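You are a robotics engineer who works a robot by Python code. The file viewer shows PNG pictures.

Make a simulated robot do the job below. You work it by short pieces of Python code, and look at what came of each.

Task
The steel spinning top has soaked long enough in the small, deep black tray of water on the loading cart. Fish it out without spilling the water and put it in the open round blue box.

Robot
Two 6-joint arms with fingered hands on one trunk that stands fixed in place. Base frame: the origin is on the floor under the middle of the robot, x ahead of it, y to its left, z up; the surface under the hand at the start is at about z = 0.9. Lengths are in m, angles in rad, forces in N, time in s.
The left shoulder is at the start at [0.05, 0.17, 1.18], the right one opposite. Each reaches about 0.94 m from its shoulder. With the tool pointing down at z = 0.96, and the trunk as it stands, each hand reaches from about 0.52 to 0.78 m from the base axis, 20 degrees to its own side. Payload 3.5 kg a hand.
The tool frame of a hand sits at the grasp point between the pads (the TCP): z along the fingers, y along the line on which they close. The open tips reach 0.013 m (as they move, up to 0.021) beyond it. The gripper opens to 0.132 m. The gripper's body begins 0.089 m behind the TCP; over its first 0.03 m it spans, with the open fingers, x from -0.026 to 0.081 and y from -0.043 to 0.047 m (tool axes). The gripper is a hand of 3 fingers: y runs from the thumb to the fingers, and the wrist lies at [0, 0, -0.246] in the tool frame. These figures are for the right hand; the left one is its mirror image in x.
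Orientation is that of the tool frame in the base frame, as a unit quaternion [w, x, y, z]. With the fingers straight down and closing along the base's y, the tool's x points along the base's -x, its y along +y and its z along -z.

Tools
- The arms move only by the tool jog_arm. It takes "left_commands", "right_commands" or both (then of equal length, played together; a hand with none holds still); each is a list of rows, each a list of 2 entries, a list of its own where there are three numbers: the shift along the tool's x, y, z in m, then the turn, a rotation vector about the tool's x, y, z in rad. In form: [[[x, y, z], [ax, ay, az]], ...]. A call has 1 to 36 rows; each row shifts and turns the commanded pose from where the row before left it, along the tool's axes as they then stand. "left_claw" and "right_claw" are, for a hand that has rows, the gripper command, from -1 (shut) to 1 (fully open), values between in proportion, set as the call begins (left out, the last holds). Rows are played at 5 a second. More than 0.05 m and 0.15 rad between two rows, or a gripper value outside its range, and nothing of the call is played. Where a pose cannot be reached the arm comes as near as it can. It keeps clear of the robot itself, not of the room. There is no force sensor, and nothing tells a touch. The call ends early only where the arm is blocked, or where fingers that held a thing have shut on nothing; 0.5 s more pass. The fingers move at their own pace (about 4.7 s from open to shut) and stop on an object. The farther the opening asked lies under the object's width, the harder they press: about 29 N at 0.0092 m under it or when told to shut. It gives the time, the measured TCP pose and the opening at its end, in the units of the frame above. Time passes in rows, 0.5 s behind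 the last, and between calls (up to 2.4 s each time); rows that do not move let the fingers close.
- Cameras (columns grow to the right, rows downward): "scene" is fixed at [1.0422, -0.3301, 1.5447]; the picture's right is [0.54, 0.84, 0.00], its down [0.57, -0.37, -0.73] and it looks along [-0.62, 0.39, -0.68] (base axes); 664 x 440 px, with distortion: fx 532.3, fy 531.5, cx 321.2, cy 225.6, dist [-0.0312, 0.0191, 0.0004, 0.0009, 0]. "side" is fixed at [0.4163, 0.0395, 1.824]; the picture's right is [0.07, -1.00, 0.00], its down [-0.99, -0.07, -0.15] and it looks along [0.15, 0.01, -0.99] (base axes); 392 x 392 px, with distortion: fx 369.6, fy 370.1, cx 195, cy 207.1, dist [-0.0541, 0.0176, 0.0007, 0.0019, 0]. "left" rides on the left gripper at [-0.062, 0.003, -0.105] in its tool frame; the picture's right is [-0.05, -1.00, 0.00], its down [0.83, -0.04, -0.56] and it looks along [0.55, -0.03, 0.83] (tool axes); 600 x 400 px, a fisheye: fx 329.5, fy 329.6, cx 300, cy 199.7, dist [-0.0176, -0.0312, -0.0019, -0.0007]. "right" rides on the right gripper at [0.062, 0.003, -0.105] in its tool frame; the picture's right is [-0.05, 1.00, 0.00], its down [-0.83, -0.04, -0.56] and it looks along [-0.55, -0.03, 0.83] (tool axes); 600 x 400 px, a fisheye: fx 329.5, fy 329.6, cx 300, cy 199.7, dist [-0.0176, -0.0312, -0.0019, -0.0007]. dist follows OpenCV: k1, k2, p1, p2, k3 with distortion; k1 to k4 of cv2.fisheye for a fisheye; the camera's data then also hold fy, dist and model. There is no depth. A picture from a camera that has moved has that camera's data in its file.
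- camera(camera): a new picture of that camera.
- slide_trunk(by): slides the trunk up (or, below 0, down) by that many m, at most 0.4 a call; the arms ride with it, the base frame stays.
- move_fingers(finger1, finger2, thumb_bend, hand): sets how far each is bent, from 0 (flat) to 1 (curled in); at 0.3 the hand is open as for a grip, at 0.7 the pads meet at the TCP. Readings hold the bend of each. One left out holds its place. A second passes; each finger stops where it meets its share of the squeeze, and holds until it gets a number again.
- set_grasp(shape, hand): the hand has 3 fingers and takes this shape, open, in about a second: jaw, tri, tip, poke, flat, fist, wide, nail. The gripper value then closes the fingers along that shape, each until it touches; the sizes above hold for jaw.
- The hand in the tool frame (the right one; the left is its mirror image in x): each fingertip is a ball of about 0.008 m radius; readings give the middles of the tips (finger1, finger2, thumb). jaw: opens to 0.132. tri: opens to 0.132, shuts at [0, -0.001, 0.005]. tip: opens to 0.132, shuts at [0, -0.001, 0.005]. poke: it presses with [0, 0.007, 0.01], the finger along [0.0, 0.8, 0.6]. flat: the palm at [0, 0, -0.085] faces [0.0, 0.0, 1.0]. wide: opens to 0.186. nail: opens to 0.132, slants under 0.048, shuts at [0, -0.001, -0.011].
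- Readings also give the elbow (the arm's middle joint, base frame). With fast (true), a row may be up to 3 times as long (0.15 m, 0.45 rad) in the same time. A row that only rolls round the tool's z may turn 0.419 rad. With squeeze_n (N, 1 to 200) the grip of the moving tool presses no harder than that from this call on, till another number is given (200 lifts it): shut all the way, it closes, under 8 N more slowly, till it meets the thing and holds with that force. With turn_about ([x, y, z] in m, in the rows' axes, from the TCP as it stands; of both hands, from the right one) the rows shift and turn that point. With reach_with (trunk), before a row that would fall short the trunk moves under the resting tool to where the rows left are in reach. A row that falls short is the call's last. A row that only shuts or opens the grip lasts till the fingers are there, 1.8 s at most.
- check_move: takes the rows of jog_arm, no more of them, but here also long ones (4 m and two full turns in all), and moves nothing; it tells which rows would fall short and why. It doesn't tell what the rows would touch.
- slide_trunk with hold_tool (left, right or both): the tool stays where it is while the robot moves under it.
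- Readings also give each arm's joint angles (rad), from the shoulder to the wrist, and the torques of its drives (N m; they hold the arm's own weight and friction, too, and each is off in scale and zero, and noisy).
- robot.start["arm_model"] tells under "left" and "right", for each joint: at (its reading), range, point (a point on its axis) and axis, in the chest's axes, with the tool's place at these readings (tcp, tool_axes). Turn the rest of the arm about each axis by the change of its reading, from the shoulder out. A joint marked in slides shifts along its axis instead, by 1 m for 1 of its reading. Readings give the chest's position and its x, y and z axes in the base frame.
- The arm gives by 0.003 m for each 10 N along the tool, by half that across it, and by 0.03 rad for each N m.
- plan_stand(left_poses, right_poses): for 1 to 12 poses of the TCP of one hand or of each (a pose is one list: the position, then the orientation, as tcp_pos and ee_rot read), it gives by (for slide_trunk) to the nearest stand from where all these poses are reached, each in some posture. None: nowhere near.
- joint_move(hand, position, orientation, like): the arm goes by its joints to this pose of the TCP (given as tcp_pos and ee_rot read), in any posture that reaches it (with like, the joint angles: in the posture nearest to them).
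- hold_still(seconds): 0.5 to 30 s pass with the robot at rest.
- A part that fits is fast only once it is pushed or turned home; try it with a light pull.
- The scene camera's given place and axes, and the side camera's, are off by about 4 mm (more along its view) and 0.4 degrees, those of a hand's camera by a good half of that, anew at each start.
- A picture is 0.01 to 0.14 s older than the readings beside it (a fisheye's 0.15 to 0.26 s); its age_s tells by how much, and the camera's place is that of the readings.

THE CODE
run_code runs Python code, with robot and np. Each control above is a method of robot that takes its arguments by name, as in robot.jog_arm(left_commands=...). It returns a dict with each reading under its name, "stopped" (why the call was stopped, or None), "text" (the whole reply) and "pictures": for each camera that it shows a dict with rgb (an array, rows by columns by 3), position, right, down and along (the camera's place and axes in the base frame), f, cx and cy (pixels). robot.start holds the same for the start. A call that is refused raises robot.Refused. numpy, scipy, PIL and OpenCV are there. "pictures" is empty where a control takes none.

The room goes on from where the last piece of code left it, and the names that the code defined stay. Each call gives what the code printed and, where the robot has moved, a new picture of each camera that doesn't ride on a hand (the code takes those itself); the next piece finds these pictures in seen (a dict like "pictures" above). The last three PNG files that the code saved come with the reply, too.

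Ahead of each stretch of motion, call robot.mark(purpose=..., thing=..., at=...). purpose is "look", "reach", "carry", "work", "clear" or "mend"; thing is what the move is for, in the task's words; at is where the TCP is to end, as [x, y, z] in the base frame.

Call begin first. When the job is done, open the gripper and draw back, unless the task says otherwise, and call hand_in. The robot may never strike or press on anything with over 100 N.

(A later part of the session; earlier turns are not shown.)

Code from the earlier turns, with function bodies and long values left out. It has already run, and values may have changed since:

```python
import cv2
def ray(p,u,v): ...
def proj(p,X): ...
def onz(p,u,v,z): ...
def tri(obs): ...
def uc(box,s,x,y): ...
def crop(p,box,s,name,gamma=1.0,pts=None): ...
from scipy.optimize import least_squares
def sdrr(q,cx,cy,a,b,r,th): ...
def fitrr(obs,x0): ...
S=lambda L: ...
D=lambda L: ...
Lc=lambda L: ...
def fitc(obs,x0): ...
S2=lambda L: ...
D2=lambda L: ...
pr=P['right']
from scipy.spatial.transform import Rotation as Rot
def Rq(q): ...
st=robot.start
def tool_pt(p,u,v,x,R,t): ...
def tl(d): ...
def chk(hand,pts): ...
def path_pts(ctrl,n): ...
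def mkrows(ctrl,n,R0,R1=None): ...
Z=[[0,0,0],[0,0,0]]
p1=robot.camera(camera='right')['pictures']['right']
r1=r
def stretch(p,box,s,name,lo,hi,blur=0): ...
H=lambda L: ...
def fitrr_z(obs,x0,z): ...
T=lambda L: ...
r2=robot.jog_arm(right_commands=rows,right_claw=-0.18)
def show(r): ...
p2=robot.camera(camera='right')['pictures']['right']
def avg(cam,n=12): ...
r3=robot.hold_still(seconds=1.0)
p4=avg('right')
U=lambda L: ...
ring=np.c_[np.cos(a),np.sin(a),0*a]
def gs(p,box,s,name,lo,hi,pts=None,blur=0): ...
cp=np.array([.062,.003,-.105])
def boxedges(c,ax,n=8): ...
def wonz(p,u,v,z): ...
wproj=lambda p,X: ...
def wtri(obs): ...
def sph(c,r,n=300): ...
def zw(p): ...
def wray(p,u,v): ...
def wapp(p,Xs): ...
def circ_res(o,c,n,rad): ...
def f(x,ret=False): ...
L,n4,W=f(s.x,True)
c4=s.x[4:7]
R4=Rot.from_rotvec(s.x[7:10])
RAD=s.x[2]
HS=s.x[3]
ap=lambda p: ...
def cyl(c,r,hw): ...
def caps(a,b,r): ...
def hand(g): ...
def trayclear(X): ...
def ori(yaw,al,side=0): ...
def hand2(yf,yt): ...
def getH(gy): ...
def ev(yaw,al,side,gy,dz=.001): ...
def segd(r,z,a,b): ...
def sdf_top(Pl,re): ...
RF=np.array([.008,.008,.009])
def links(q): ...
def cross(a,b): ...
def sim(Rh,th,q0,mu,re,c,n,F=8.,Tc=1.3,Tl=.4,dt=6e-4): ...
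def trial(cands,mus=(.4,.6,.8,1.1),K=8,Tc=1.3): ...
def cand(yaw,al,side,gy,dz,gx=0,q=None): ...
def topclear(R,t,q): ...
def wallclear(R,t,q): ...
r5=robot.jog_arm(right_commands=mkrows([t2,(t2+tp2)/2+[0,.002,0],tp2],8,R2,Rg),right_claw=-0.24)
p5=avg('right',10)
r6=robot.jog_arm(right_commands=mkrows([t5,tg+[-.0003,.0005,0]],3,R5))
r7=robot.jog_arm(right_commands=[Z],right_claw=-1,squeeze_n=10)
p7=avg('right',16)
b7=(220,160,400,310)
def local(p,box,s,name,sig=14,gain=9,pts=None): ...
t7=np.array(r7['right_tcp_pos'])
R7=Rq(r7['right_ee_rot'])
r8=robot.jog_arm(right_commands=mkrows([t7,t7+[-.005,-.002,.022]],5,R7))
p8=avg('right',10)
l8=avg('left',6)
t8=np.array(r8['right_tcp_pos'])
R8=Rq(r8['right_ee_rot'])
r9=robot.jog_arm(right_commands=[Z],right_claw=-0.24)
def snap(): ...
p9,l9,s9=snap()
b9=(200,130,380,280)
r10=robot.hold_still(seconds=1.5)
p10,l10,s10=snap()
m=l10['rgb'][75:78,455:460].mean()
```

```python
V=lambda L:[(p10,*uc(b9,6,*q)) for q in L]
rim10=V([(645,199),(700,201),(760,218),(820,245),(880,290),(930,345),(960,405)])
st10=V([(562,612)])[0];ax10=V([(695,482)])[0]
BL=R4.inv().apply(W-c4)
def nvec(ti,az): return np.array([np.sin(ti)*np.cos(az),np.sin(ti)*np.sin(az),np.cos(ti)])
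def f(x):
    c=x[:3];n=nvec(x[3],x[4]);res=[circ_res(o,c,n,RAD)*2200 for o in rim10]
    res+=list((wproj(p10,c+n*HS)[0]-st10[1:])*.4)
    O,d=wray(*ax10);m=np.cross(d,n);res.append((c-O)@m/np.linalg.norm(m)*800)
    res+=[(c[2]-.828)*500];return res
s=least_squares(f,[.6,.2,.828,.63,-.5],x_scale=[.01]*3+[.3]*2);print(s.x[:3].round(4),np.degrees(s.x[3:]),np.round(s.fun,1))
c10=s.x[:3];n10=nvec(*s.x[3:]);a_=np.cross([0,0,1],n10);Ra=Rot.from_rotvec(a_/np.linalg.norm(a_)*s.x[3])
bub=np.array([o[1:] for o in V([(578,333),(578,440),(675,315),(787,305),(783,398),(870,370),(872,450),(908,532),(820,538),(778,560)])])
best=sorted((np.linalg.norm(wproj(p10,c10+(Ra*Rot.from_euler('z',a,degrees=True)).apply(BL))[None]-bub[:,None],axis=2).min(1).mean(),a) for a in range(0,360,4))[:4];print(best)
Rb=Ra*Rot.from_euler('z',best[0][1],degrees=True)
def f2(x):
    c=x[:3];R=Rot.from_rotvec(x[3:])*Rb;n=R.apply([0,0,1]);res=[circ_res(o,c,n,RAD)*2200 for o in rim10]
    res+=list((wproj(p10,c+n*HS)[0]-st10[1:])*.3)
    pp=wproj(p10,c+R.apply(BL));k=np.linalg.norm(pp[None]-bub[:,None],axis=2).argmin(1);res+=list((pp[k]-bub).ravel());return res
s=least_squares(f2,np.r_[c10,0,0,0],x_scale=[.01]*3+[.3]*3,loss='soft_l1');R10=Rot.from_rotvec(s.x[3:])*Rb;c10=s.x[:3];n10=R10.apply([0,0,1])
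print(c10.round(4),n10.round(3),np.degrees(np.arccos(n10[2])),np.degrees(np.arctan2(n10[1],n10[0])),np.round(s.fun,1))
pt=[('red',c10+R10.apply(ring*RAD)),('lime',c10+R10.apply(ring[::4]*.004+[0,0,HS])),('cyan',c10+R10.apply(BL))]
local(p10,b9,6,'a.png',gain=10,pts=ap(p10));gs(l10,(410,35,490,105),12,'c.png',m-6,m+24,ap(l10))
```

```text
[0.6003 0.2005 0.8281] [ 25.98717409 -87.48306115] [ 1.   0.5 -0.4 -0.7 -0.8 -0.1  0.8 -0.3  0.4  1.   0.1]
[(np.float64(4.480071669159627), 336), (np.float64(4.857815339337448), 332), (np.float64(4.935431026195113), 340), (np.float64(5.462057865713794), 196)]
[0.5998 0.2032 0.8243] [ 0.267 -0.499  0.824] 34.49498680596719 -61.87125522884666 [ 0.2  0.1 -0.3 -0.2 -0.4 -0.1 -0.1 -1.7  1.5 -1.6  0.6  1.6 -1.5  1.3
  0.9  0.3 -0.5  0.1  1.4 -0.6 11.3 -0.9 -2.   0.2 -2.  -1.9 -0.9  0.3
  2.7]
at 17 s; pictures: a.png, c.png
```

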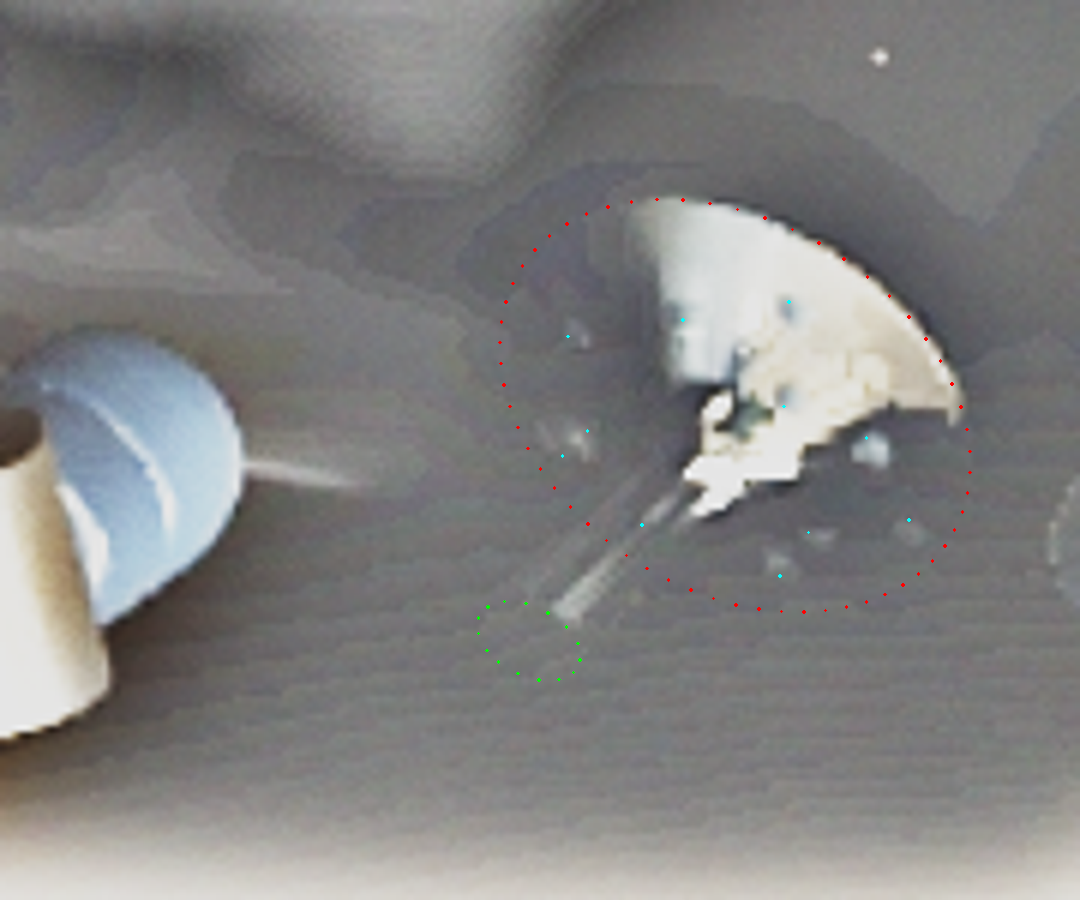

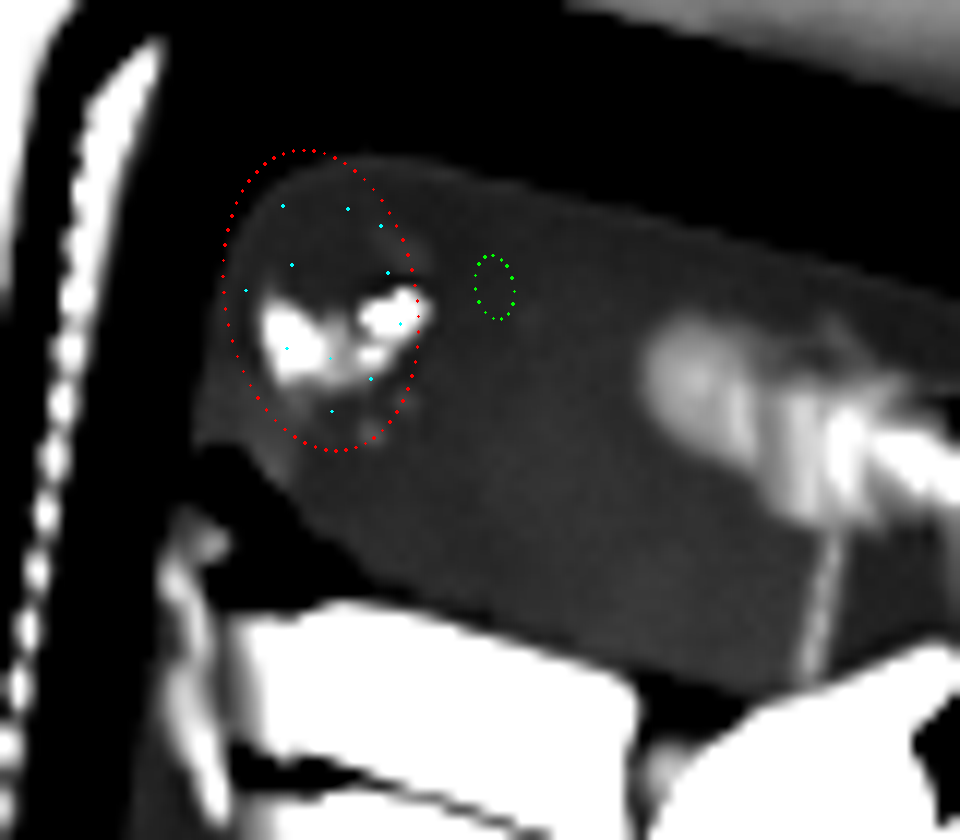

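```python
t10=np.array(r10['right_tcp_pos']);Rh10=Rq(r10['right_ee_rot'])
tips=Rh10.apply(r10['right_fingertips'])+t10
def outline(p,c,r):
    A=wapp(p,sph(c,r,500));uv=proj(p,A).astype(np.float32);return A[cv2.convexHull(uv,returnPoints=False)[:,0]]
ol=lambda p,tips:[('yellow',outline(p,c,r)) for c,r in zip(tips,RF)]
local(p10,(170,120,440,280),4,'a.png',gain=10,pts=ol(p10,tips))
gs(l10,(410,35,490,105),12,'b.png',m-6,m+24,ol(l10,tips))
tips7=R7.apply(r7['right_fingertips'])+t7
local(p7,(170,150,440,310),4,'c.png',gain=10,pts=ol(p7,tips7))
VL=lambda L:[(l10,*uc((410,35),12,*q)) for q in L]
print(wtri(V([(675,315)])+VL([(372,433)])),wtri(V([(578,333)])+VL([(407,402)])),wtri(V([(545,635)])+VL([(530,315)])))
print((c10+R10.apply(BL)).round(4))
w10=[(p10,u/2,v/2) for u,v in [(150,10),(140,200),(150,350),(172,470),(340,569),(500,583),(620,593),(730,595),(800,578),(860,535),(1030,362),(1100,265),(1113,200),(1090,135),(1020,70),(930,5)]]
for z in (.881,.883,.885): print(z,np.round([sdrr(onz(*o,z),.5645,.179,.059,.066,.022,0)*1000 for o in w10],1))
```

```text
(array([0.5863, 0.1947, 0.8317]), [0.0021, 0.0021]) (array([0.5908, 0.1898, 0.8292]), [0.0021, 0.0021]) (array([0.6045, 0.1865, 0.8538]), [0.0017, 0.0017])
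[[0.5863 0.2012 0.8291]
 [0.5912 0.1958 0.8263]
 [0.5984 0.1906 0.8194]
 [0.6048 0.1942 0.8216]
 [0.6103 0.1946 0.8169]
 [0.6119 0.201  0.8222]
 [0.6109 0.2114 0.8276]
 [0.604  0.2102 0.8313]
 [0.5998 0.2162 0.8331]
 [0.5936 0.2098 0.8331]
 [0.5932 0.2034 0.8318]]
0.881 [-0.6 -0.9 -0.5 -0.5  1.7  0.5  1.7  2.5  4.9  4.2  5.2  4.7  3.2  1.9
  1.7  1.2]
0.883 [-1.7 -1.9 -1.6 -1.5 -2.  -3.2 -2.1 -1.9  0.3  0.8  1.8  1.6  1.1  1.6
  1.5  1. ]
0.885 [-2.7 -2.9 -2.6 -2.5 -5.7 -6.9 -5.8 -6.  -4.3 -2.6 -1.6 -1.4 -0.6  1.4
  1.3  0.8]
at 17 s; pictures: a.png, b.png, c.png
```

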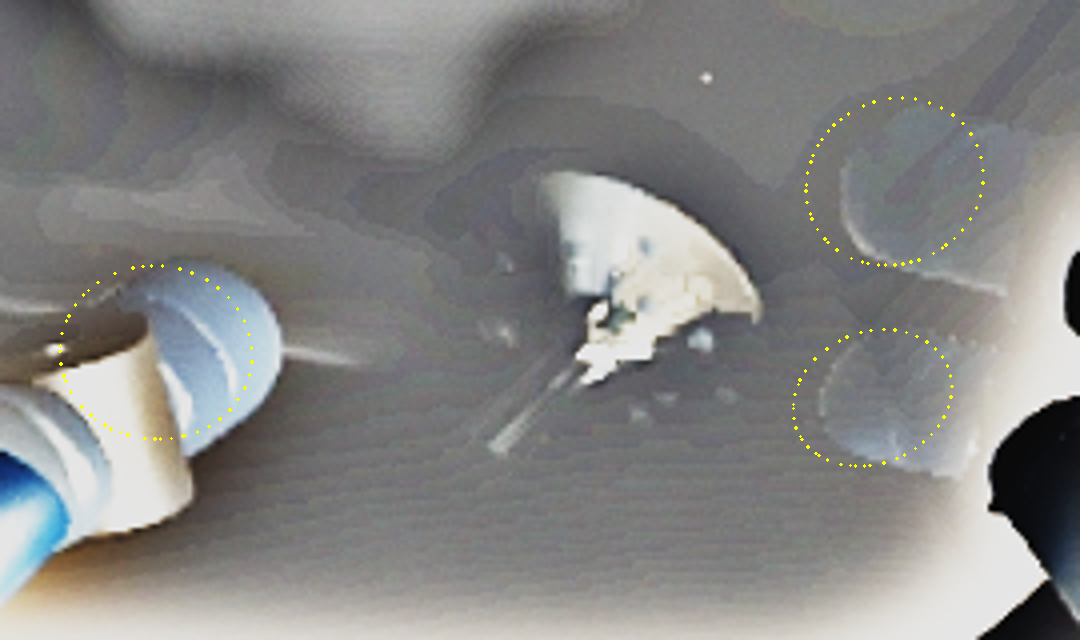

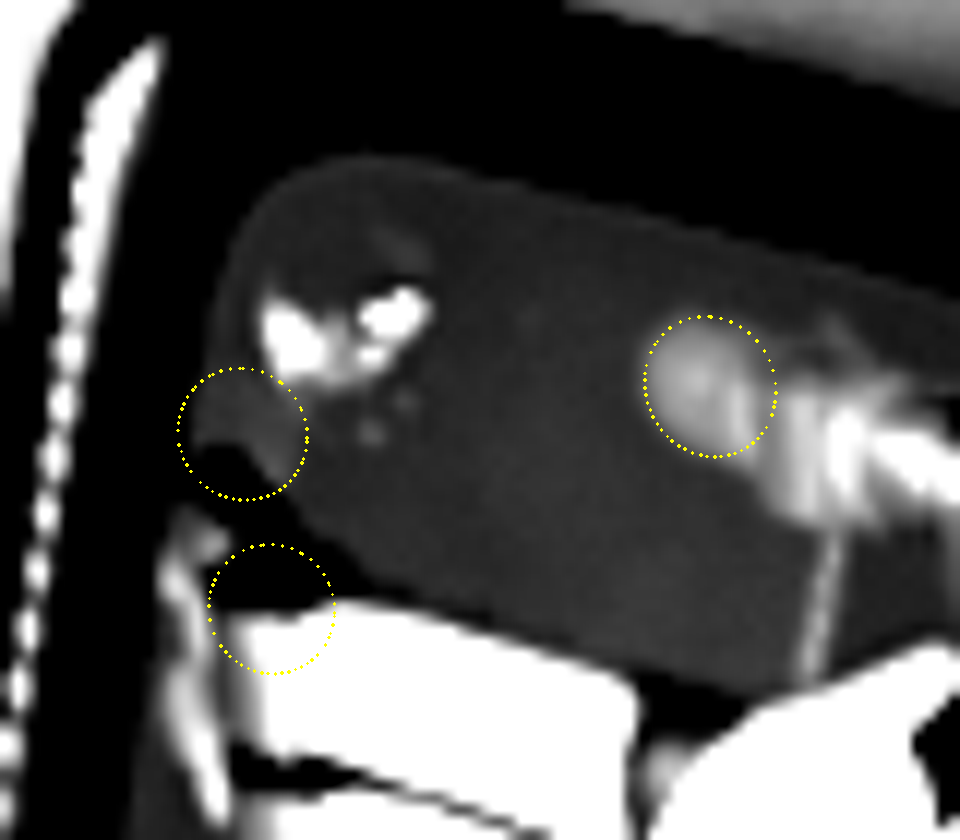

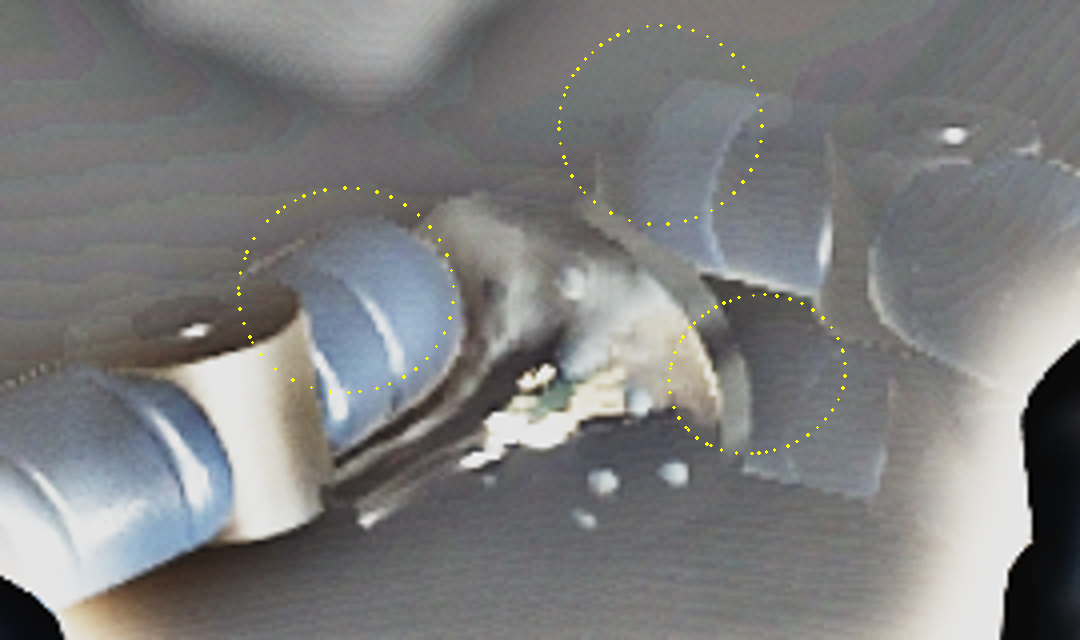

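```python
for nm,p,r in [('start',pr,st),('p1',p1,r1),('p2',p2,r2),('p4',p4,r3),('p5',p5,r5),('p7',p7,r7),('p8',p8,r8),('p9',p9,r9),('p10',p10,r10)]:
    R=Rq(r['right_ee_rot']);t=np.array(r['right_tcp_pos'])
    print(nm,R.inv().apply(p['position']-t).round(4),R.inv().apply(p['along']).round(4),R.inv().apply(p['right']).round(4),p['position'],r['right_joint angles'],r['chest position'])
AM=st['arm_model']['right']
def fk(r):
    q=np.array(r['right_joint angles'])-AM['at'];X=np.array(AM['tcp'])
    for i in range(6,-1,-1):
        a=np.array(AM['axis'][i]);p=np.array(AM['point'][i])
        X=X+a*q[i] if AM['slides'][i] else p+Rot.from_rotvec(a*q[i]).apply(X-p)
    return np.array(r['chest axes']).T@X+r['chest position']
for p,r in [(pr,st),(p1,r1),(p4,r3),(p5,r5),(None,r6),(p7,r7),(p10,r10)]:
    R=Rq(r['right_ee_rot']);print(r['right_tcp_pos'],fk(r).round(4),None if p is None else (p['position']-R.apply(cp)).round(4))
```

```text
start [ 0.0626  0.0039 -0.1051] [-0.5542 -0.0302  0.8318] [-5.390e-02  9.985e-01  3.000e-04] [ 0.539  -0.2909  1.2341] [0.223, 1.904, 0.0, 0.178, 0.0, -1.904, -1.794] [-0.0009, -0.0003, 1.1792]
p1 [ 0.0617  0.0032 -0.1066] [-0.5538 -0.0295  0.8321] [-5.280e-02  9.986e-01  3.000e-04] [0.5013 0.1842 1.0464] [-0.599, 1.583, 0.0, 0.202, 0.0, -1.583, -0.972] [-0.0002, 0.0014, 1.1799]
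p2 [ 0.0616  0.0023 -0.1058] [-0.5537 -0.0274  0.8323] [-0.0519  0.9986 -0.0015] [0.5035 0.1806 0.9679] [-0.593, 1.457, 0.0, 0.204, 0.0, -1.457, -0.977] [-0.0002, 0.0014, 1.1799]
p4 [ 0.0616  0.0025 -0.1057] [-0.5541 -0.0289  0.832 ] [-5.190e-02  9.986e-01  1.000e-04] [0.5035 0.1806 0.9679] [-0.593, 1.457, 0.0, 0.204, 0.0, -1.457, -0.977] [-0.0002, 0.0014, 1.1799]
p5 [ 0.0631  0.0034 -0.1064] [-0.5539 -0.0272  0.8321] [-0.0516  0.9987 -0.0019] [0.5139 0.145  0.9326] [-0.55, 1.407, 0.0, 0.173, 0.096, -1.154, -1.45] [-0.0002, 0.0013, 1.1799]
p7 [ 0.0605  0.0038 -0.1048] [-0.556  -0.034   0.8305] [-0.055   0.9985  0.0041] [0.5165 0.1465 0.9205] [-0.55, 1.388, 0.0, 0.176, 0.094, -1.134, -1.45] [-0.0003, 0.0012, 1.1799]
p8 [ 0.0625  0.0046 -0.1056] [-0.5539 -0.0307  0.8321] [-0.0526  0.9987  0.0019] [0.5102 0.1453 0.9428] [-0.553, 1.422, 0.0, 0.168, 0.094, -1.169, -1.443] [-0.0003, 0.0013, 1.1799]
p9 [ 0.0625  0.0046 -0.1057] [-0.5537 -0.031   0.8321] [-0.0528  0.9987  0.002 ] [0.5103 0.1452 0.9425] [-0.553, 1.422, 0.0, 0.168, 0.094, -1.169, -1.443] [-0.0002, 0.0013, 1.1799]
p10 [ 0.0625  0.0046 -0.1057] [-0.5537 -0.031   0.8321] [-0.0528  0.9987  0.002 ] [0.5103 0.1452 0.9425] [-0.553, 1.422, 0.0, 0.168, 0.094, -1.169, -1.443] [-0.0002, 0.0013, 1.1799]
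[0.6016, -0.2948, 1.129] [ 0.5999 -0.2953  1.1291] [ 0.601  -0.2939  1.1291]
[0.563, 0.181, 0.9398] [0.5632 0.1819 0.9417] [0.5633 0.1812 0.9414]
[0.5651, 0.1781, 0.8622] [0.5636 0.1776 0.8633] [0.5655 0.1776 0.8629]
[0.5901, 0.1867, 0.8444] [0.5897 0.1876 0.8463] [0.5887 0.1864 0.8456]
[0.5913, 0.1864, 0.835] [0.591  0.1884 0.8367] None
[0.5901, 0.1869, 0.8333] [0.591  0.1876 0.8348] [0.5912 0.1882 0.8335]
[0.5862, 0.1857, 0.8548] [0.5857 0.1871 0.8558] [0.585  0.1869 0.8555]
at 17 s; pictures: none, as the robot has not moved
```

```python
def tcp(r): return fk(r)+[.0003,-.0004,-.0009]
def fixcam(p,r):
    q=dict(p);q['position']=tcp(r)+Rq(r['right_ee_rot']).apply([.062,.0022,-.105]);return q
q10=fixcam(p10,r10);t10=tcp(r10);tips=Rh10.apply(r10['right_fingertips'])+t10
V=lambda L:[(q10,*uc(b9,6,*q)) for q in L]
rim10=V([(645,199),(700,201),(760,218),(820,245),(880,290),(930,345),(960,405)])
mt={1:(675,315),0:None,2:(578,333),3:(585,440),4:(555,432),10:(783,398),9:(870,370),8:(908,532),7:(820,538),6:(778,560)}
print((wproj(q10,c10+R10.apply(BL))-b9[:2]+.5)*6)
print((wproj(l10,c10+R10.apply(BL))-[410,35]+.5)*12)
```

```text
[[812.88278386 297.94853071]
 [705.90150295 315.97382475]
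 [589.31140832 332.19231476]
 [608.16142425 428.04084909]
 [582.48096937 453.24409204]
 [662.2016113  522.49573119]
 [800.97250772 574.44094821]
 [830.64455453 530.35392779]
 [932.10980071 517.58768935]
 [890.14893668 435.06617092]
 [807.19365167 403.06192115]]
[[332.5680857  412.17603317]
 [371.49665057 379.5156658 ]
 [401.13613171 324.64498308]
 [388.5856473  273.22894491]
 [381.35772935 226.58654053]
 [348.54220113 209.48106392]
 [283.20852053 206.52108443]
 [292.66347507 265.68202883]
 [246.76190627 291.06111633]
 [287.35802455 348.80936481]
 [330.90746924 359.1518607 ]]
at 17 s; pictures: none, as the robot has not moved
```

```python
l10c=dict(l10);l10c['cx']=l10['cx']-.3;l10c['cy']=l10['cy']-.6
VL=lambda L:[(l10c,*uc((410,35),12,*q)) for q in L]
mt={0:(787,305),1:(675,315),2:(578,333),3:(580,438),6:(778,560),7:(820,538),8:(908,532),9:(872,450),10:(783,398)}
ml={0:(372,433),1:(407,402)}
for i in ml: print(wtri(V([mt[i]])+VL([ml[i]])))
def f2(x):
    c=x[:3];R=Rot.from_rotvec(x[3:])*Rb;n=R.apply([0,0,1]);res=[circ_res(o,c,n,RAD)*2200 for o in rim10]
    pp=wproj(q10,c+R.apply(BL));pq=wproj(l10c,c+R.apply(BL))
    for i in mt: res+=list(pp[i]-V([mt[i]])[0][1:])
    for i in ml: res+=list((pq[i]-VL([ml[i]])[0][1:])*2)
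    res+=list((wproj(l10c,c+n*HS)[0]-VL([(530,315)])[0][1:])*1.5)
    o=V([(562,618)])[0];O,d=wray(*o);e=-(d-n*(d@n));e/=np.linalg.norm(e)
    res+=list((wproj(q10,c+n*HS+.004*e)[0]-o[1:])*.5)
    return res
s=least_squares(f2,np.r_[c10,0,0,0],x_scale=[.01]*3+[.3]*3,loss='soft_l1');R10=Rot.from_rotvec(s.x[3:])*Rb;c10=s.x[:3];n10=R10.apply([0,0,1])
print(c10.round(4),n10.round(3),np.degrees(np.arccos(n10[2])),np.degrees(np.arctan2(n10[1],n10[0])),np.round(s.fun,1),'stem end',c10+n10*HS)
pt=[('red',c10+R10.apply(ring*RAD)),('lime',c10+R10.apply(ring[::4]*.004+[0,0,HS])),('cyan',c10+R10.apply(BL))]
local(q10,(170,120,440,280),4,'a.png',gain=10,pts=ol(q10,tips)+ap(q10));gs(l10c,(410,35,490,105),12,'c.png',m-6,m+24,ap(l10c)+ol(l10c,tips))
def bodyclear(X,c,n):
    d=np.atleast_2d(X)-c;z=d@n;r=np.linalg.norm(d-np.outer(z,n),axis=1)
    return np.minimum.reduce([segd(r,z,(.0192,0),(.007,.005))[0],segd(r,z,(.007,.005),(.004,.011))[0],segd(r,z,(.0192,0),(.0192,-.004))[0]])
for yaw in (15,5,-5,-15):
  for al in (10,14,18):
    for side in (6,10,14):
        R=ori(yaw,al,side);t=c10+n10*.021-R.apply([-.0062,0,.005]);line=R.apply([-.48,.877,0])
        f2c=min(bodyclear(R.apply([-.012,y,.005])+t,c10,n10)[0]-.008 for y in np.linspace(.012,.033,8))
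        f1c=[round(1000*(bodyclear(R.apply([.012,y,.005])+t,c10,n10)[0]-.008),1).item() for y in (.033,.02,.008)]
        print(yaw,al,side,(wallclear(R,t,[.026,.026,.027])*1000).round(1),'line.n',round(line@n10,2),'f2',round(f2c*1000,1),'f1',f1c,R.inv().apply(n10).round(2))
```

```text
(array([0.5842, 0.1971, 0.8358]), [0.0003, 0.0003])
(array([0.5888, 0.1918, 0.8321]), [0.0001, 0.0001])
[0.5973 0.1995 0.8303] [ 0.299 -0.508  0.808] 36.11012579911809 -59.50251298945886 [-0.5 -0.2 -0.4 -0.1 -0.2 -0.2 -0.6  0.1 -0.   0.4  1.1 -3.   0.3  0.1
 -0.9  0.4  3.7 -1.9  0.4  0.9 -0.6 -0.6 -0.8 -0.2  2.4 -0.8  0.3 -0.3
  0.   0.1 -1.3 -2.5  1.3] stem end [0.60609214 0.18464075 0.85402863]
15 10 6 [ 4.5  6.3 28.5 22.7 33.3] line.n -0.28 f2 2.5 f1 [3.8, -1.2, 2.3] [-0.3  -0.48 -0.82]
15 10 10 [ 1.   9.  28.8 16.1 31.6] line.n -0.23 f2 3.1 f1 [5.2, 0.2, 2.8] [-0.3  -0.43 -0.86]
15 10 14 [-2.3 11.4 28.7  9.6 29.4] line.n -0.18 f2 3.7 f1 [6.7, 1.5, 3.3] [-0.3  -0.37 -0.88]
15 14 6 [ 5.4  7.4 20.  19.2 35.5] line.n -0.26 f2 2.7 f1 [3.1, -2.5, 1.1] [-0.35 -0.49 -0.8 ]
15 14 10 [ 2.2  9.6 20.  12.6 33.6] line.n -0.21 f2 3.3 f1 [4.4, -1.1, 1.7] [-0.35 -0.43 -0.83]
15 14 14 [-1.  12.  20.   6.1 31.4] line.n -0.16 f2 3.8 f1 [5.8, 0.3, 2.2] [-0.35 -0.37 -0.86]
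15 18 6 [ 4.5  7.9 11.3 15.8 37.9] line.n -0.24 f2 2.9 f1 [2.3, -3.7, 0.0] [-0.4  -0.49 -0.78]
15 18 10 [ 1.4 10.2 11.2  9.2 36. ] line.n -0.19 f2 3.5 f1 [3.7, -2.3, 0.6] [-0.4  -0.43 -0.81]
15 18 14 [-1.5 12.6 11.2  2.6 33.6] line.n -0.14 f2 4.0 f1 [5.0, -0.9, 1.1] [-0.4  -0.38 -0.84]
5 10 6 [ 8.5  5.2 26.1 27.6 33.7] line.n -0.21 f2 3.3 f1 [3.4, -2.5, 0.6] [-0.39 -0.45 -0.8 ]
5 10 10 [ 5.   7.2 25.2 20.6 32.2] line.n -0.16 f2 3.8 f1 [4.7, -1.1, 1.1] [-0.39 -0.39 -0.83]
5 10 14 [ 1.8  7.6 23.9 13.5 30.3] line.n -0.11 f2 4.4 f1 [6.1, 0.3, 1.7] [-0.39 -0.33 -0.86]
5 14 6 [ 8.1  5.8 18.  25.3 36.1] line.n -0.19 f2 3.5 f1 [2.7, -3.7, -0.5] [-0.44 -0.45 -0.77]
5 14 10 [ 4.6  7.5 16.9 18.3 34.6] line.n -0.14 f2 4.0 f1 [4.0, -2.4, -0.0] [-0.44 -0.4  -0.8 ]
5 14 14 [ 1.4  8.1 15.5 11.4 32.6] line.n -0.09 f2 4.5 f1 [5.3, -1.0, 0.5] [-0.44 -0.34 -0.83]
5 18 6 [ 7.6  6.2 10.5 23.1 38.9] line.n -0.17 f2 3.7 f1 [1.8, -4.9, -1.7] [-0.49 -0.46 -0.74]
5 18 10 [ 4.3  8.   9.1 16.3 37.3] line.n -0.12 f2 4.2 f1 [3.2, -3.6, -1.1] [-0.49 -0.4  -0.77]
5 18 14 [ 1.   8.6  7.3  9.9 35.2] line.n -0.07 f2 4.7 f1 [4.5, -2.3, -0.6] [-0.49 -0.35 -0.8 ]
-5 10 6 [11.3  1.1 25.2 31.2 34.2] line.n -0.12 f2 4.1 f1 [3.5, -3.2, -0.8] [-0.48 -0.4  -0.78]
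-5 10 10 [ 7.7  2.9 23.8 27.4 32.9] line.n -0.07 f2 4.7 f1 [4.7, -1.9, -0.3] [-0.48 -0.34 -0.81]
-5 10 14 [ 4.4  3.4 21.9 20.4 31.2] line.n -0.02 f2 5.2 f1 [6.1, -0.5, 0.3] [-0.48 -0.29 -0.83]
-5 14 6 [11.5  1.5 17.6 27.9 36.9] line.n -0.1 f2 4.3 f1 [2.7, -4.4, -2.0] [-0.53 -0.4  -0.75]
-5 14 10 [ 7.9  3.3 16.2 26.4 35.6] line.n -0.05 f2 4.8 f1 [4.0, -3.1, -1.4] [-0.53 -0.35 -0.77]
-5 14 14 [ 4.6  3.9 14.4 19.6 34. ] line.n -0.01 f2 5.3 f1 [5.2, -1.8, -0.9] [-0.53 -0.3  -0.8 ]
-5 18 6 [11.7  0.9 10.5 24.5 40.1] line.n -0.08 f2 4.5 f1 [1.9, -5.6, -3.1] [-0.58 -0.41 -0.71]
-5 18 10 [ 8.1  3.7  9.1 25.8 39. ] line.n -0.04 f2 5.0 f1 [3.2, -4.4, -2.6] [-0.58 -0.36 -0.74]
-5 18 14 [ 4.8  4.4  7.3 19.1 37.4] line.n 0.01 f2 5.4 f1 [4.4, -3.1, -2.1] [-0.58 -0.31 -0.76]
-15 10 6 [14.1 -4.2 25.2 27.7 34.9] line.n -0.03 f2 5.1 f1 [4.0, -3.3, -1.9] [-0.55 -0.34 -0.76]
-15 10 10 [10.4 -2.5 23.5 30.  33.9] line.n 0.02 f2 5.6 f1 [5.2, -2.0, -1.4] [-0.55 -0.28 -0.78]
-15 10 14 [ 7.1 -1.  21.3 23.  32.5] line.n 0.07 f2 6.0 f1 [6.6, -0.7, -0.8] [-0.55 -0.23 -0.8 ]
-15 14 6 [14.9 -3.8 17.6 23.7 38. ] line.n -0.01 f2 5.3 f1 [3.3, -4.6, -3.1] [-0.6  -0.34 -0.72]
-15 14 10 [11.1 -1.1 16.2 28.8 37.3] line.n 0.04 f2 5.7 f1 [4.4, -3.3, -2.5] [-0.6  -0.29 -0.74]
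-15 14 14 [ 7.7 -0.4 14.4 24.1 36.2] line.n 0.08 f2 6.2 f1 [5.7, -2.0, -2.0] [-0.6  -0.24 -0.76]
-15 18 6 [15.7 -5.  10.5 19.4 41.3] line.n 0.01 f2 5.4 f1 [2.5, -5.7, -4.2] [-0.65 -0.34 -0.68]
-15 18 10 [11.9 -0.9  9.1 24.5 41.1] line.n 0.05 f2 5.8 f1 [3.7, -4.5, -3.7] [-0.65 -0.3  -0.7 ]
-15 18 14 [ 8.4  0.3  7.3 24.9 40.3] line.n 0.1 f2 6.3 f1 [4.8, -3.3, -3.2] [-0.65 -0.25 -0.72]
at 17 s; pictures: a.png, c.png
```

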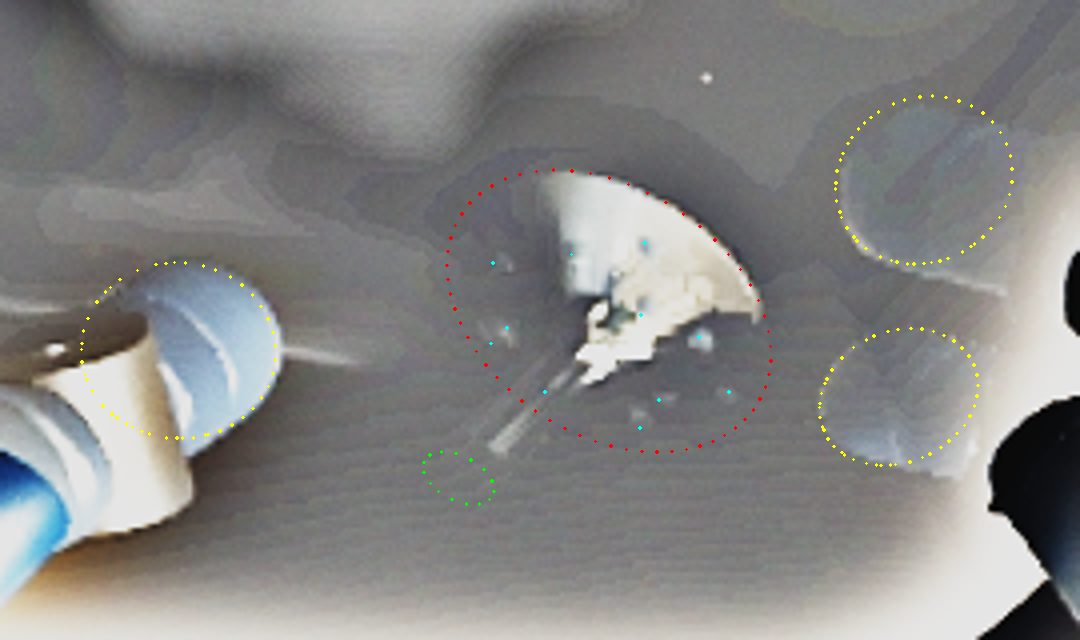

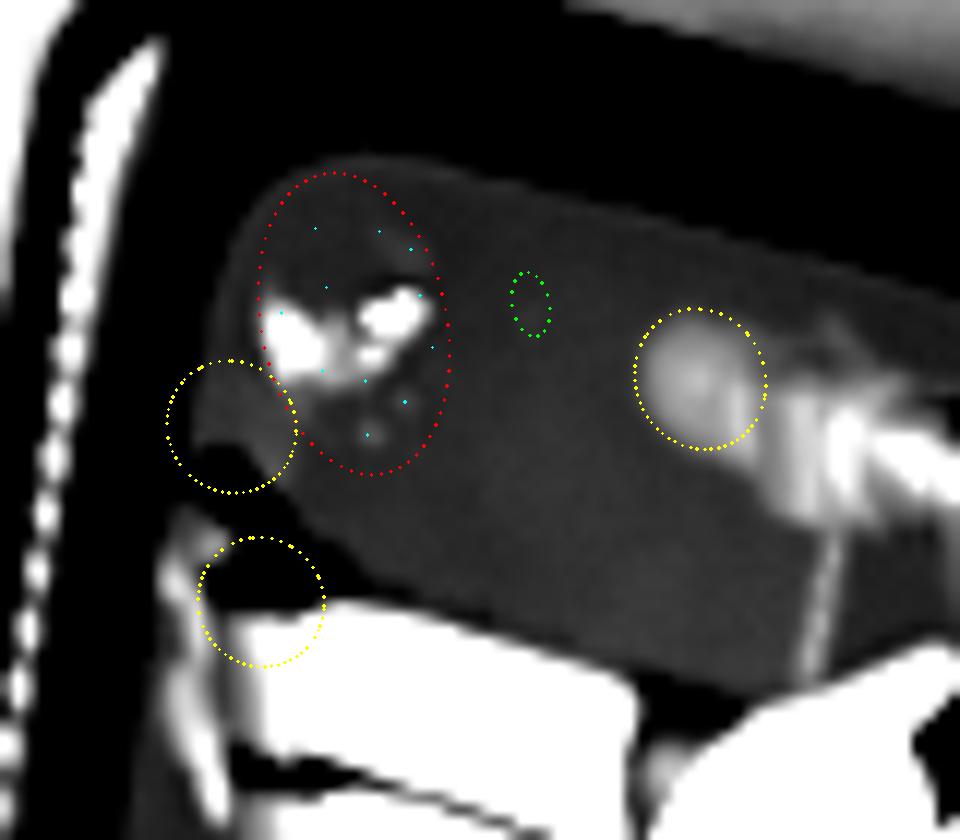

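```python
Rs=ori(2,11,10);PP=np.array([-.0062,0,.005]);ts_=c10+n10*.0205+[.0003,.0007,0]-Rs.apply(PP);print(ts_,t10)
pts_,u=path_pts([t10,ts_],6);rv=(Rh10.inv()*Rs).as_rotvec()
for p_,u_ in zip(pts_,u):
    R=Rh10*Rot.from_rotvec(rv*u_);print((wallclear(R,p_,[.033,.033,.034])*1000).round(1),((bodyclear(R.apply(r10['right_fingertips'])+p_,c10,n10)-RF)*1000).round(1))
robot.mark(purpose="mend",thing="steel spinning top",at=ts_.tolist())
r11=robot.jog_arm(right_commands=mkrows([t10,ts_],6,Rh10,Rs)+[Z]);show(r11);print(tcp(r11))
p11,l11,s11=snap();q11=fixcam(p11,r11);l11['cx']-=.3;l11['cy']-=.6
Rh=Rq(r11['right_ee_rot']);tips=Rh.apply(r11['right_fingertips'])+tcp(r11)
pin=lambda p:[('magenta',wapp(p,sph(Rh.apply(PP)+tcp(r11),.0004,20)))]
local(q11,(170,120,440,280),4,'a.png',gain=12,pts=ol(q11,tips)+ap(q11)+pin(q11));gs(l11,(410,35,490,105),12,'c.png',m-6,m+24,ap(l11)+ol(l11,tips)+pin(l11))
```

```text
[0.59675597 0.18871879 0.85053437] [0.58604994 0.18665211 0.8549093 ]
[ 3.8  4.4 22.8 18.9 41.3] [15.4 10.5 26.2]
[ 3.6  4.1 22.6 18.8 40.4] [14.2  9.9 26.3]
[ 3.4  3.7 22.3 18.9 38.7] [11.8  8.8 26.4]
[ 3.5  3.5 22.  19.4 36.7] [ 9.1  8.1 26.5]
[ 4.   3.7 22.  20.5 34.8] [ 6.8  8.  25.9]
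[ 4.7  3.  22.1 21.7 33.3] [ 5.3  8.3 25.2]
[ 5.1  2.2 22.2 22.5 32.6] [ 4.6  8.7 24.8]
{'stopped': None, 'time': 19.0, 'right_tcp_pos': [0.5976, 0.1886, 0.8513], 'right_ee_rot': [0.094, -0.027, 0.991, 0.086], 'right_finger_gap': 0.0504, 'right_bend': [0.55, 0.55, 0.55], 'right_fingertips': [[0.0123, 0.0326, 0.0049], [-0.0117, 0.033, 0.005], [-0.0003, -0.0346, 0.0049]], 'right_joint torques': [-0.53, 12.71, -0.33, -3.91, 0.02, 0.17, -0.02]}
[0.59527602 0.18751545 0.85073702]
at 19 s; pictures: scene, side, a.png, c.png
```

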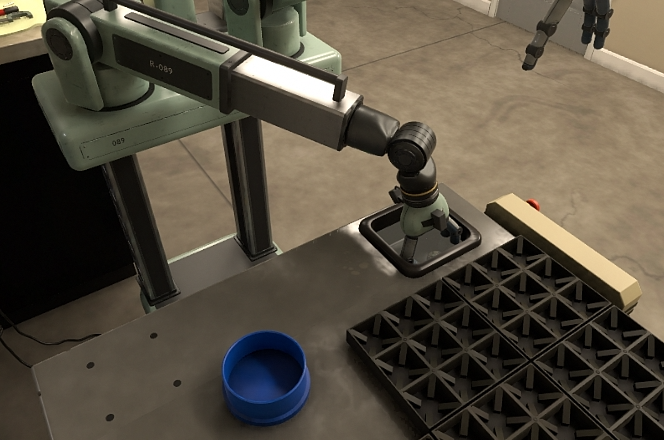

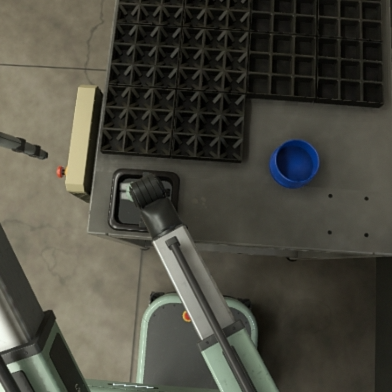

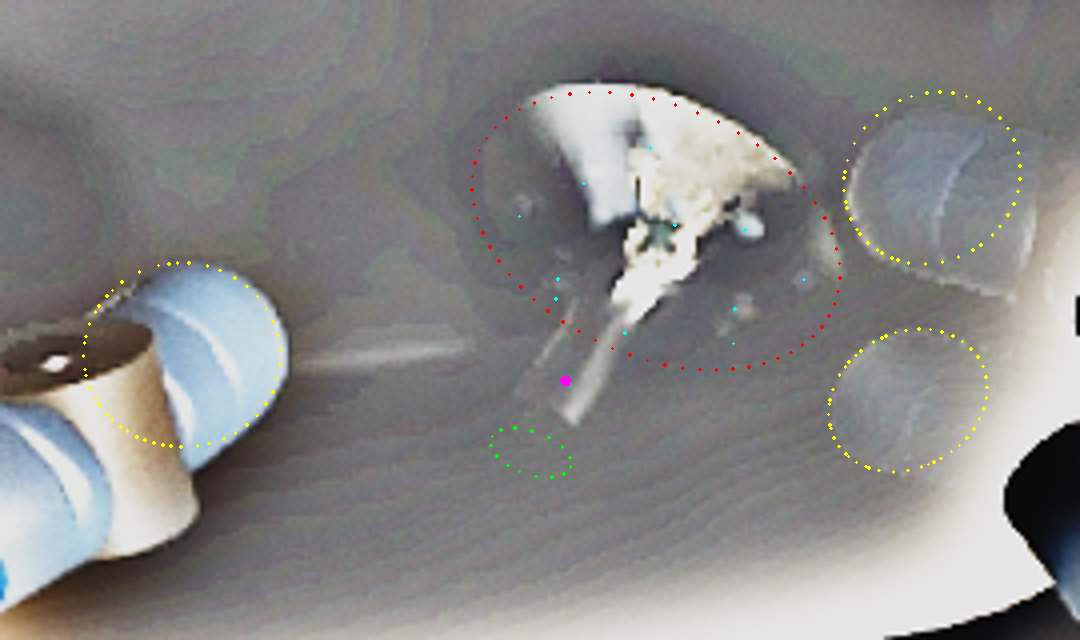

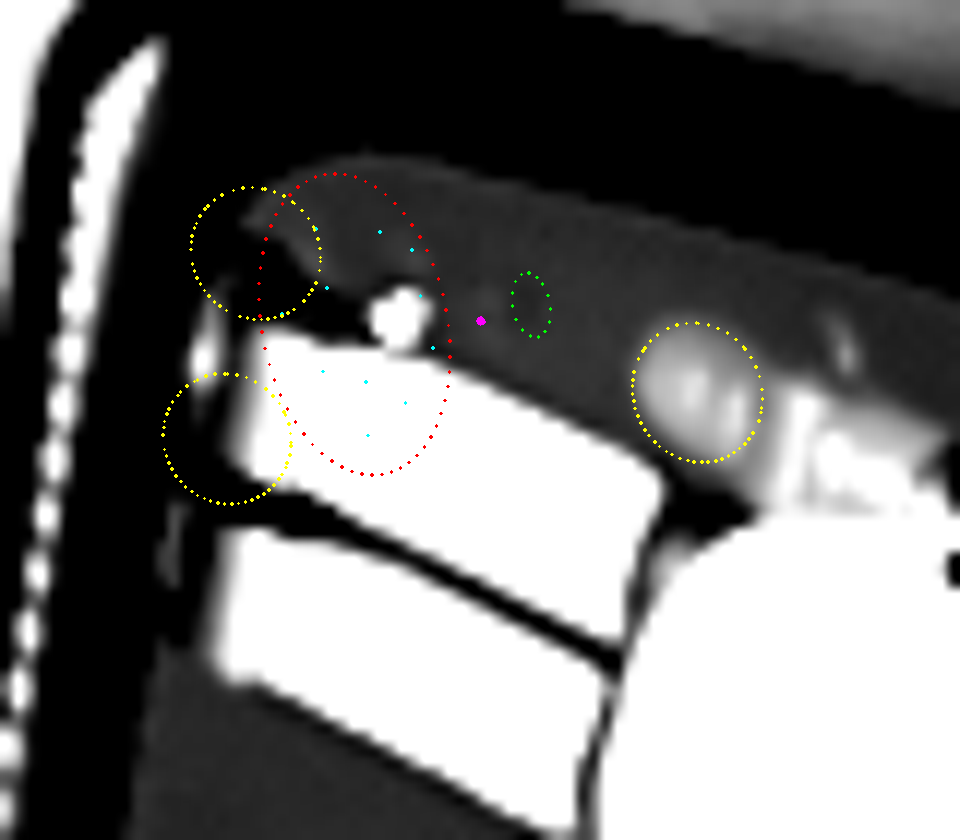

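```python
r12=robot.move_fingers(finger2=0.78,thumb_bend=0.78,hand='right');show(r12);print(tcp(r12))
p12,l12,s12=snap();q12=fixcam(p12,r12)
Rh=Rq(r12['right_ee_rot']);tips=Rh.apply(r12['right_fingertips'])+tcp(r12)
local(q12,(220,120,420,280),5,'a.png',gain=10,pts=ol(q12,tips));stretch(l12,(410,35,490,105),12,'c.png',45,90)
```

```text
{'stopped': None, 'time': 20.4, 'right_tcp_pos': [0.5979, 0.1887, 0.8515], 'right_ee_rot': [0.094, -0.027, 0.991, 0.086], 'right_finger_gap': 0.0251, 'right_bend': [0.55, 0.71, 0.69], 'right_fingertips': [[0.0123, 0.0326, 0.0049], [-0.0125, 0.0093, -0.0001], [0.0, -0.0053, -0.0003]], 'right_joint torques': [-0.1, 12.44, -0.37, -4.24, 0.0, 0.2, -0.07]}
[0.59583249 0.18776433 0.85204073]
at 20 s; pictures: scene, side, a.png, c.png
```

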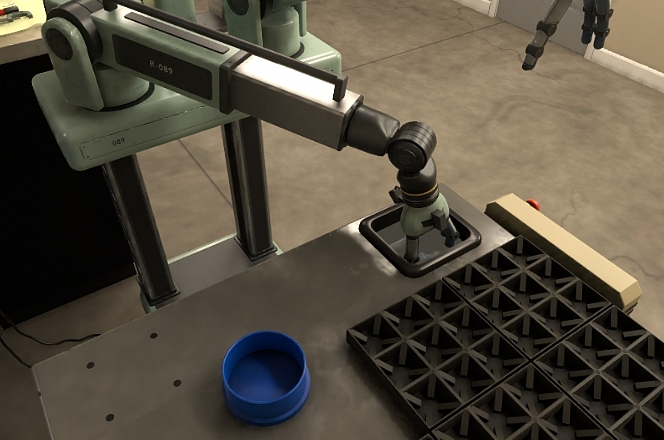

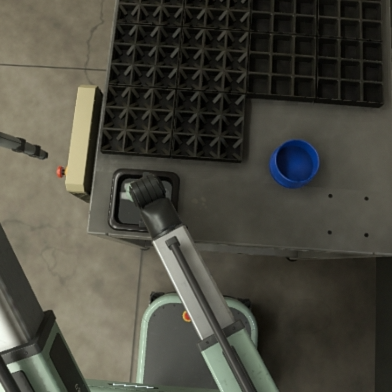

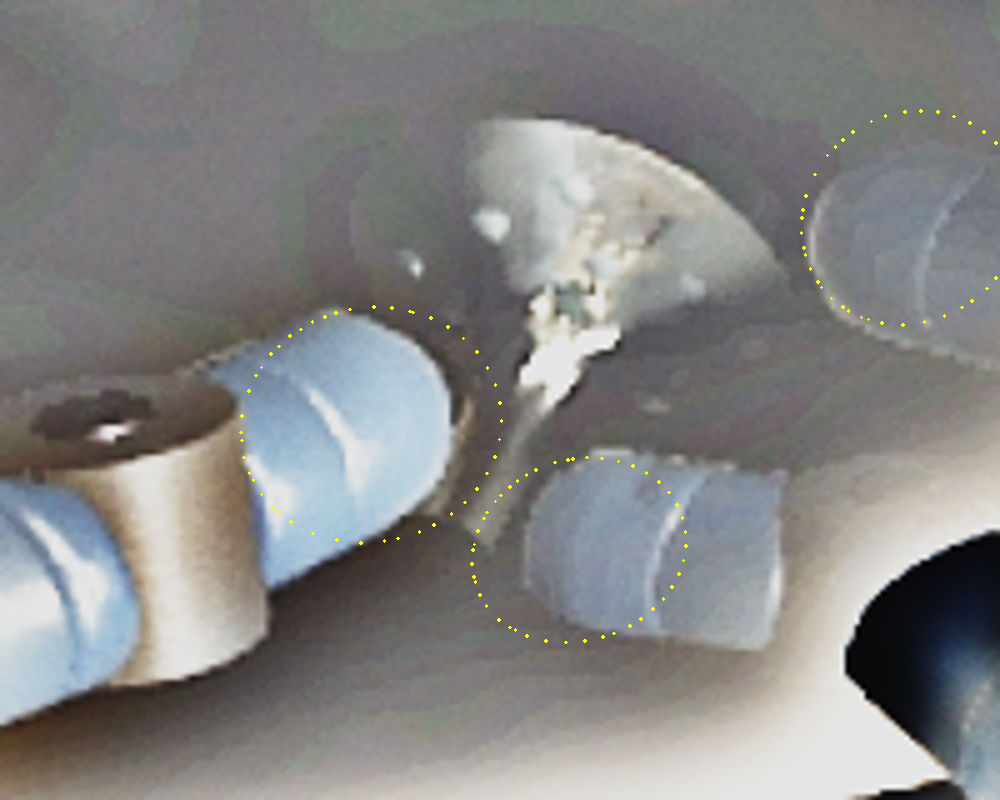

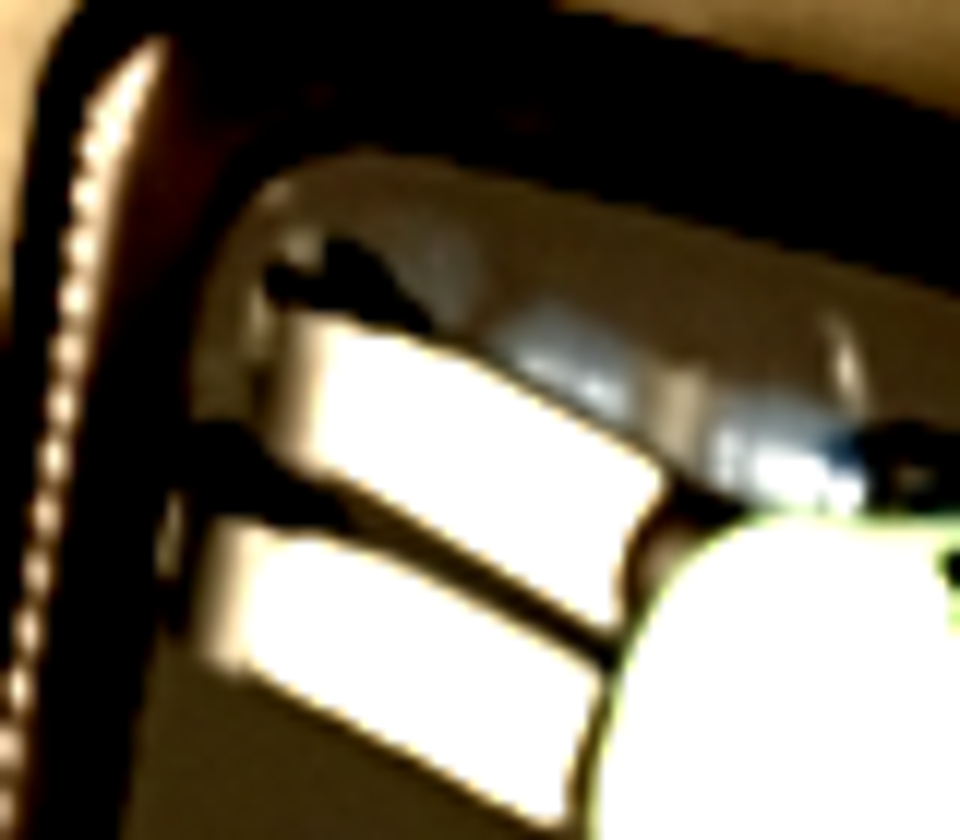

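```python
r13=robot.hold_still(seconds=0.5);show(r13);print(tcp(r13))
p13,l13,s13=snap();q13=fixcam(p13,r13)
Rh=Rq(r13['right_ee_rot']);tips=Rh.apply(r13['right_fingertips'])+tcp(r13)
local(q13,(220,120,420,280),5,'a.png',gain=10,pts=ol(q13,tips));stretch(l13,(410,35,490,105),12,'c.png',45,90)
```

```text
{'stopped': None, 'time': 20.9, 'right_tcp_pos': [0.5977, 0.1886, 0.8518], 'right_ee_rot': [0.094, -0.027, 0.991, 0.086], 'right_finger_gap': 0.0197, 'right_bend': [0.55, 0.71, 0.76], 'right_fingertips': [[0.0123, 0.0326, 0.0049], [-0.012, 0.008, -0.0005], [-0.0006, 0.0006, 0.0001]], 'right_joint torques': [-0.25, 12.12, -0.03, -3.72, -0.02, 0.23, -0.02]}
[0.59576516 0.18776433 0.85210031]
at 21 s; pictures: scene, side, a.png, c.png
```

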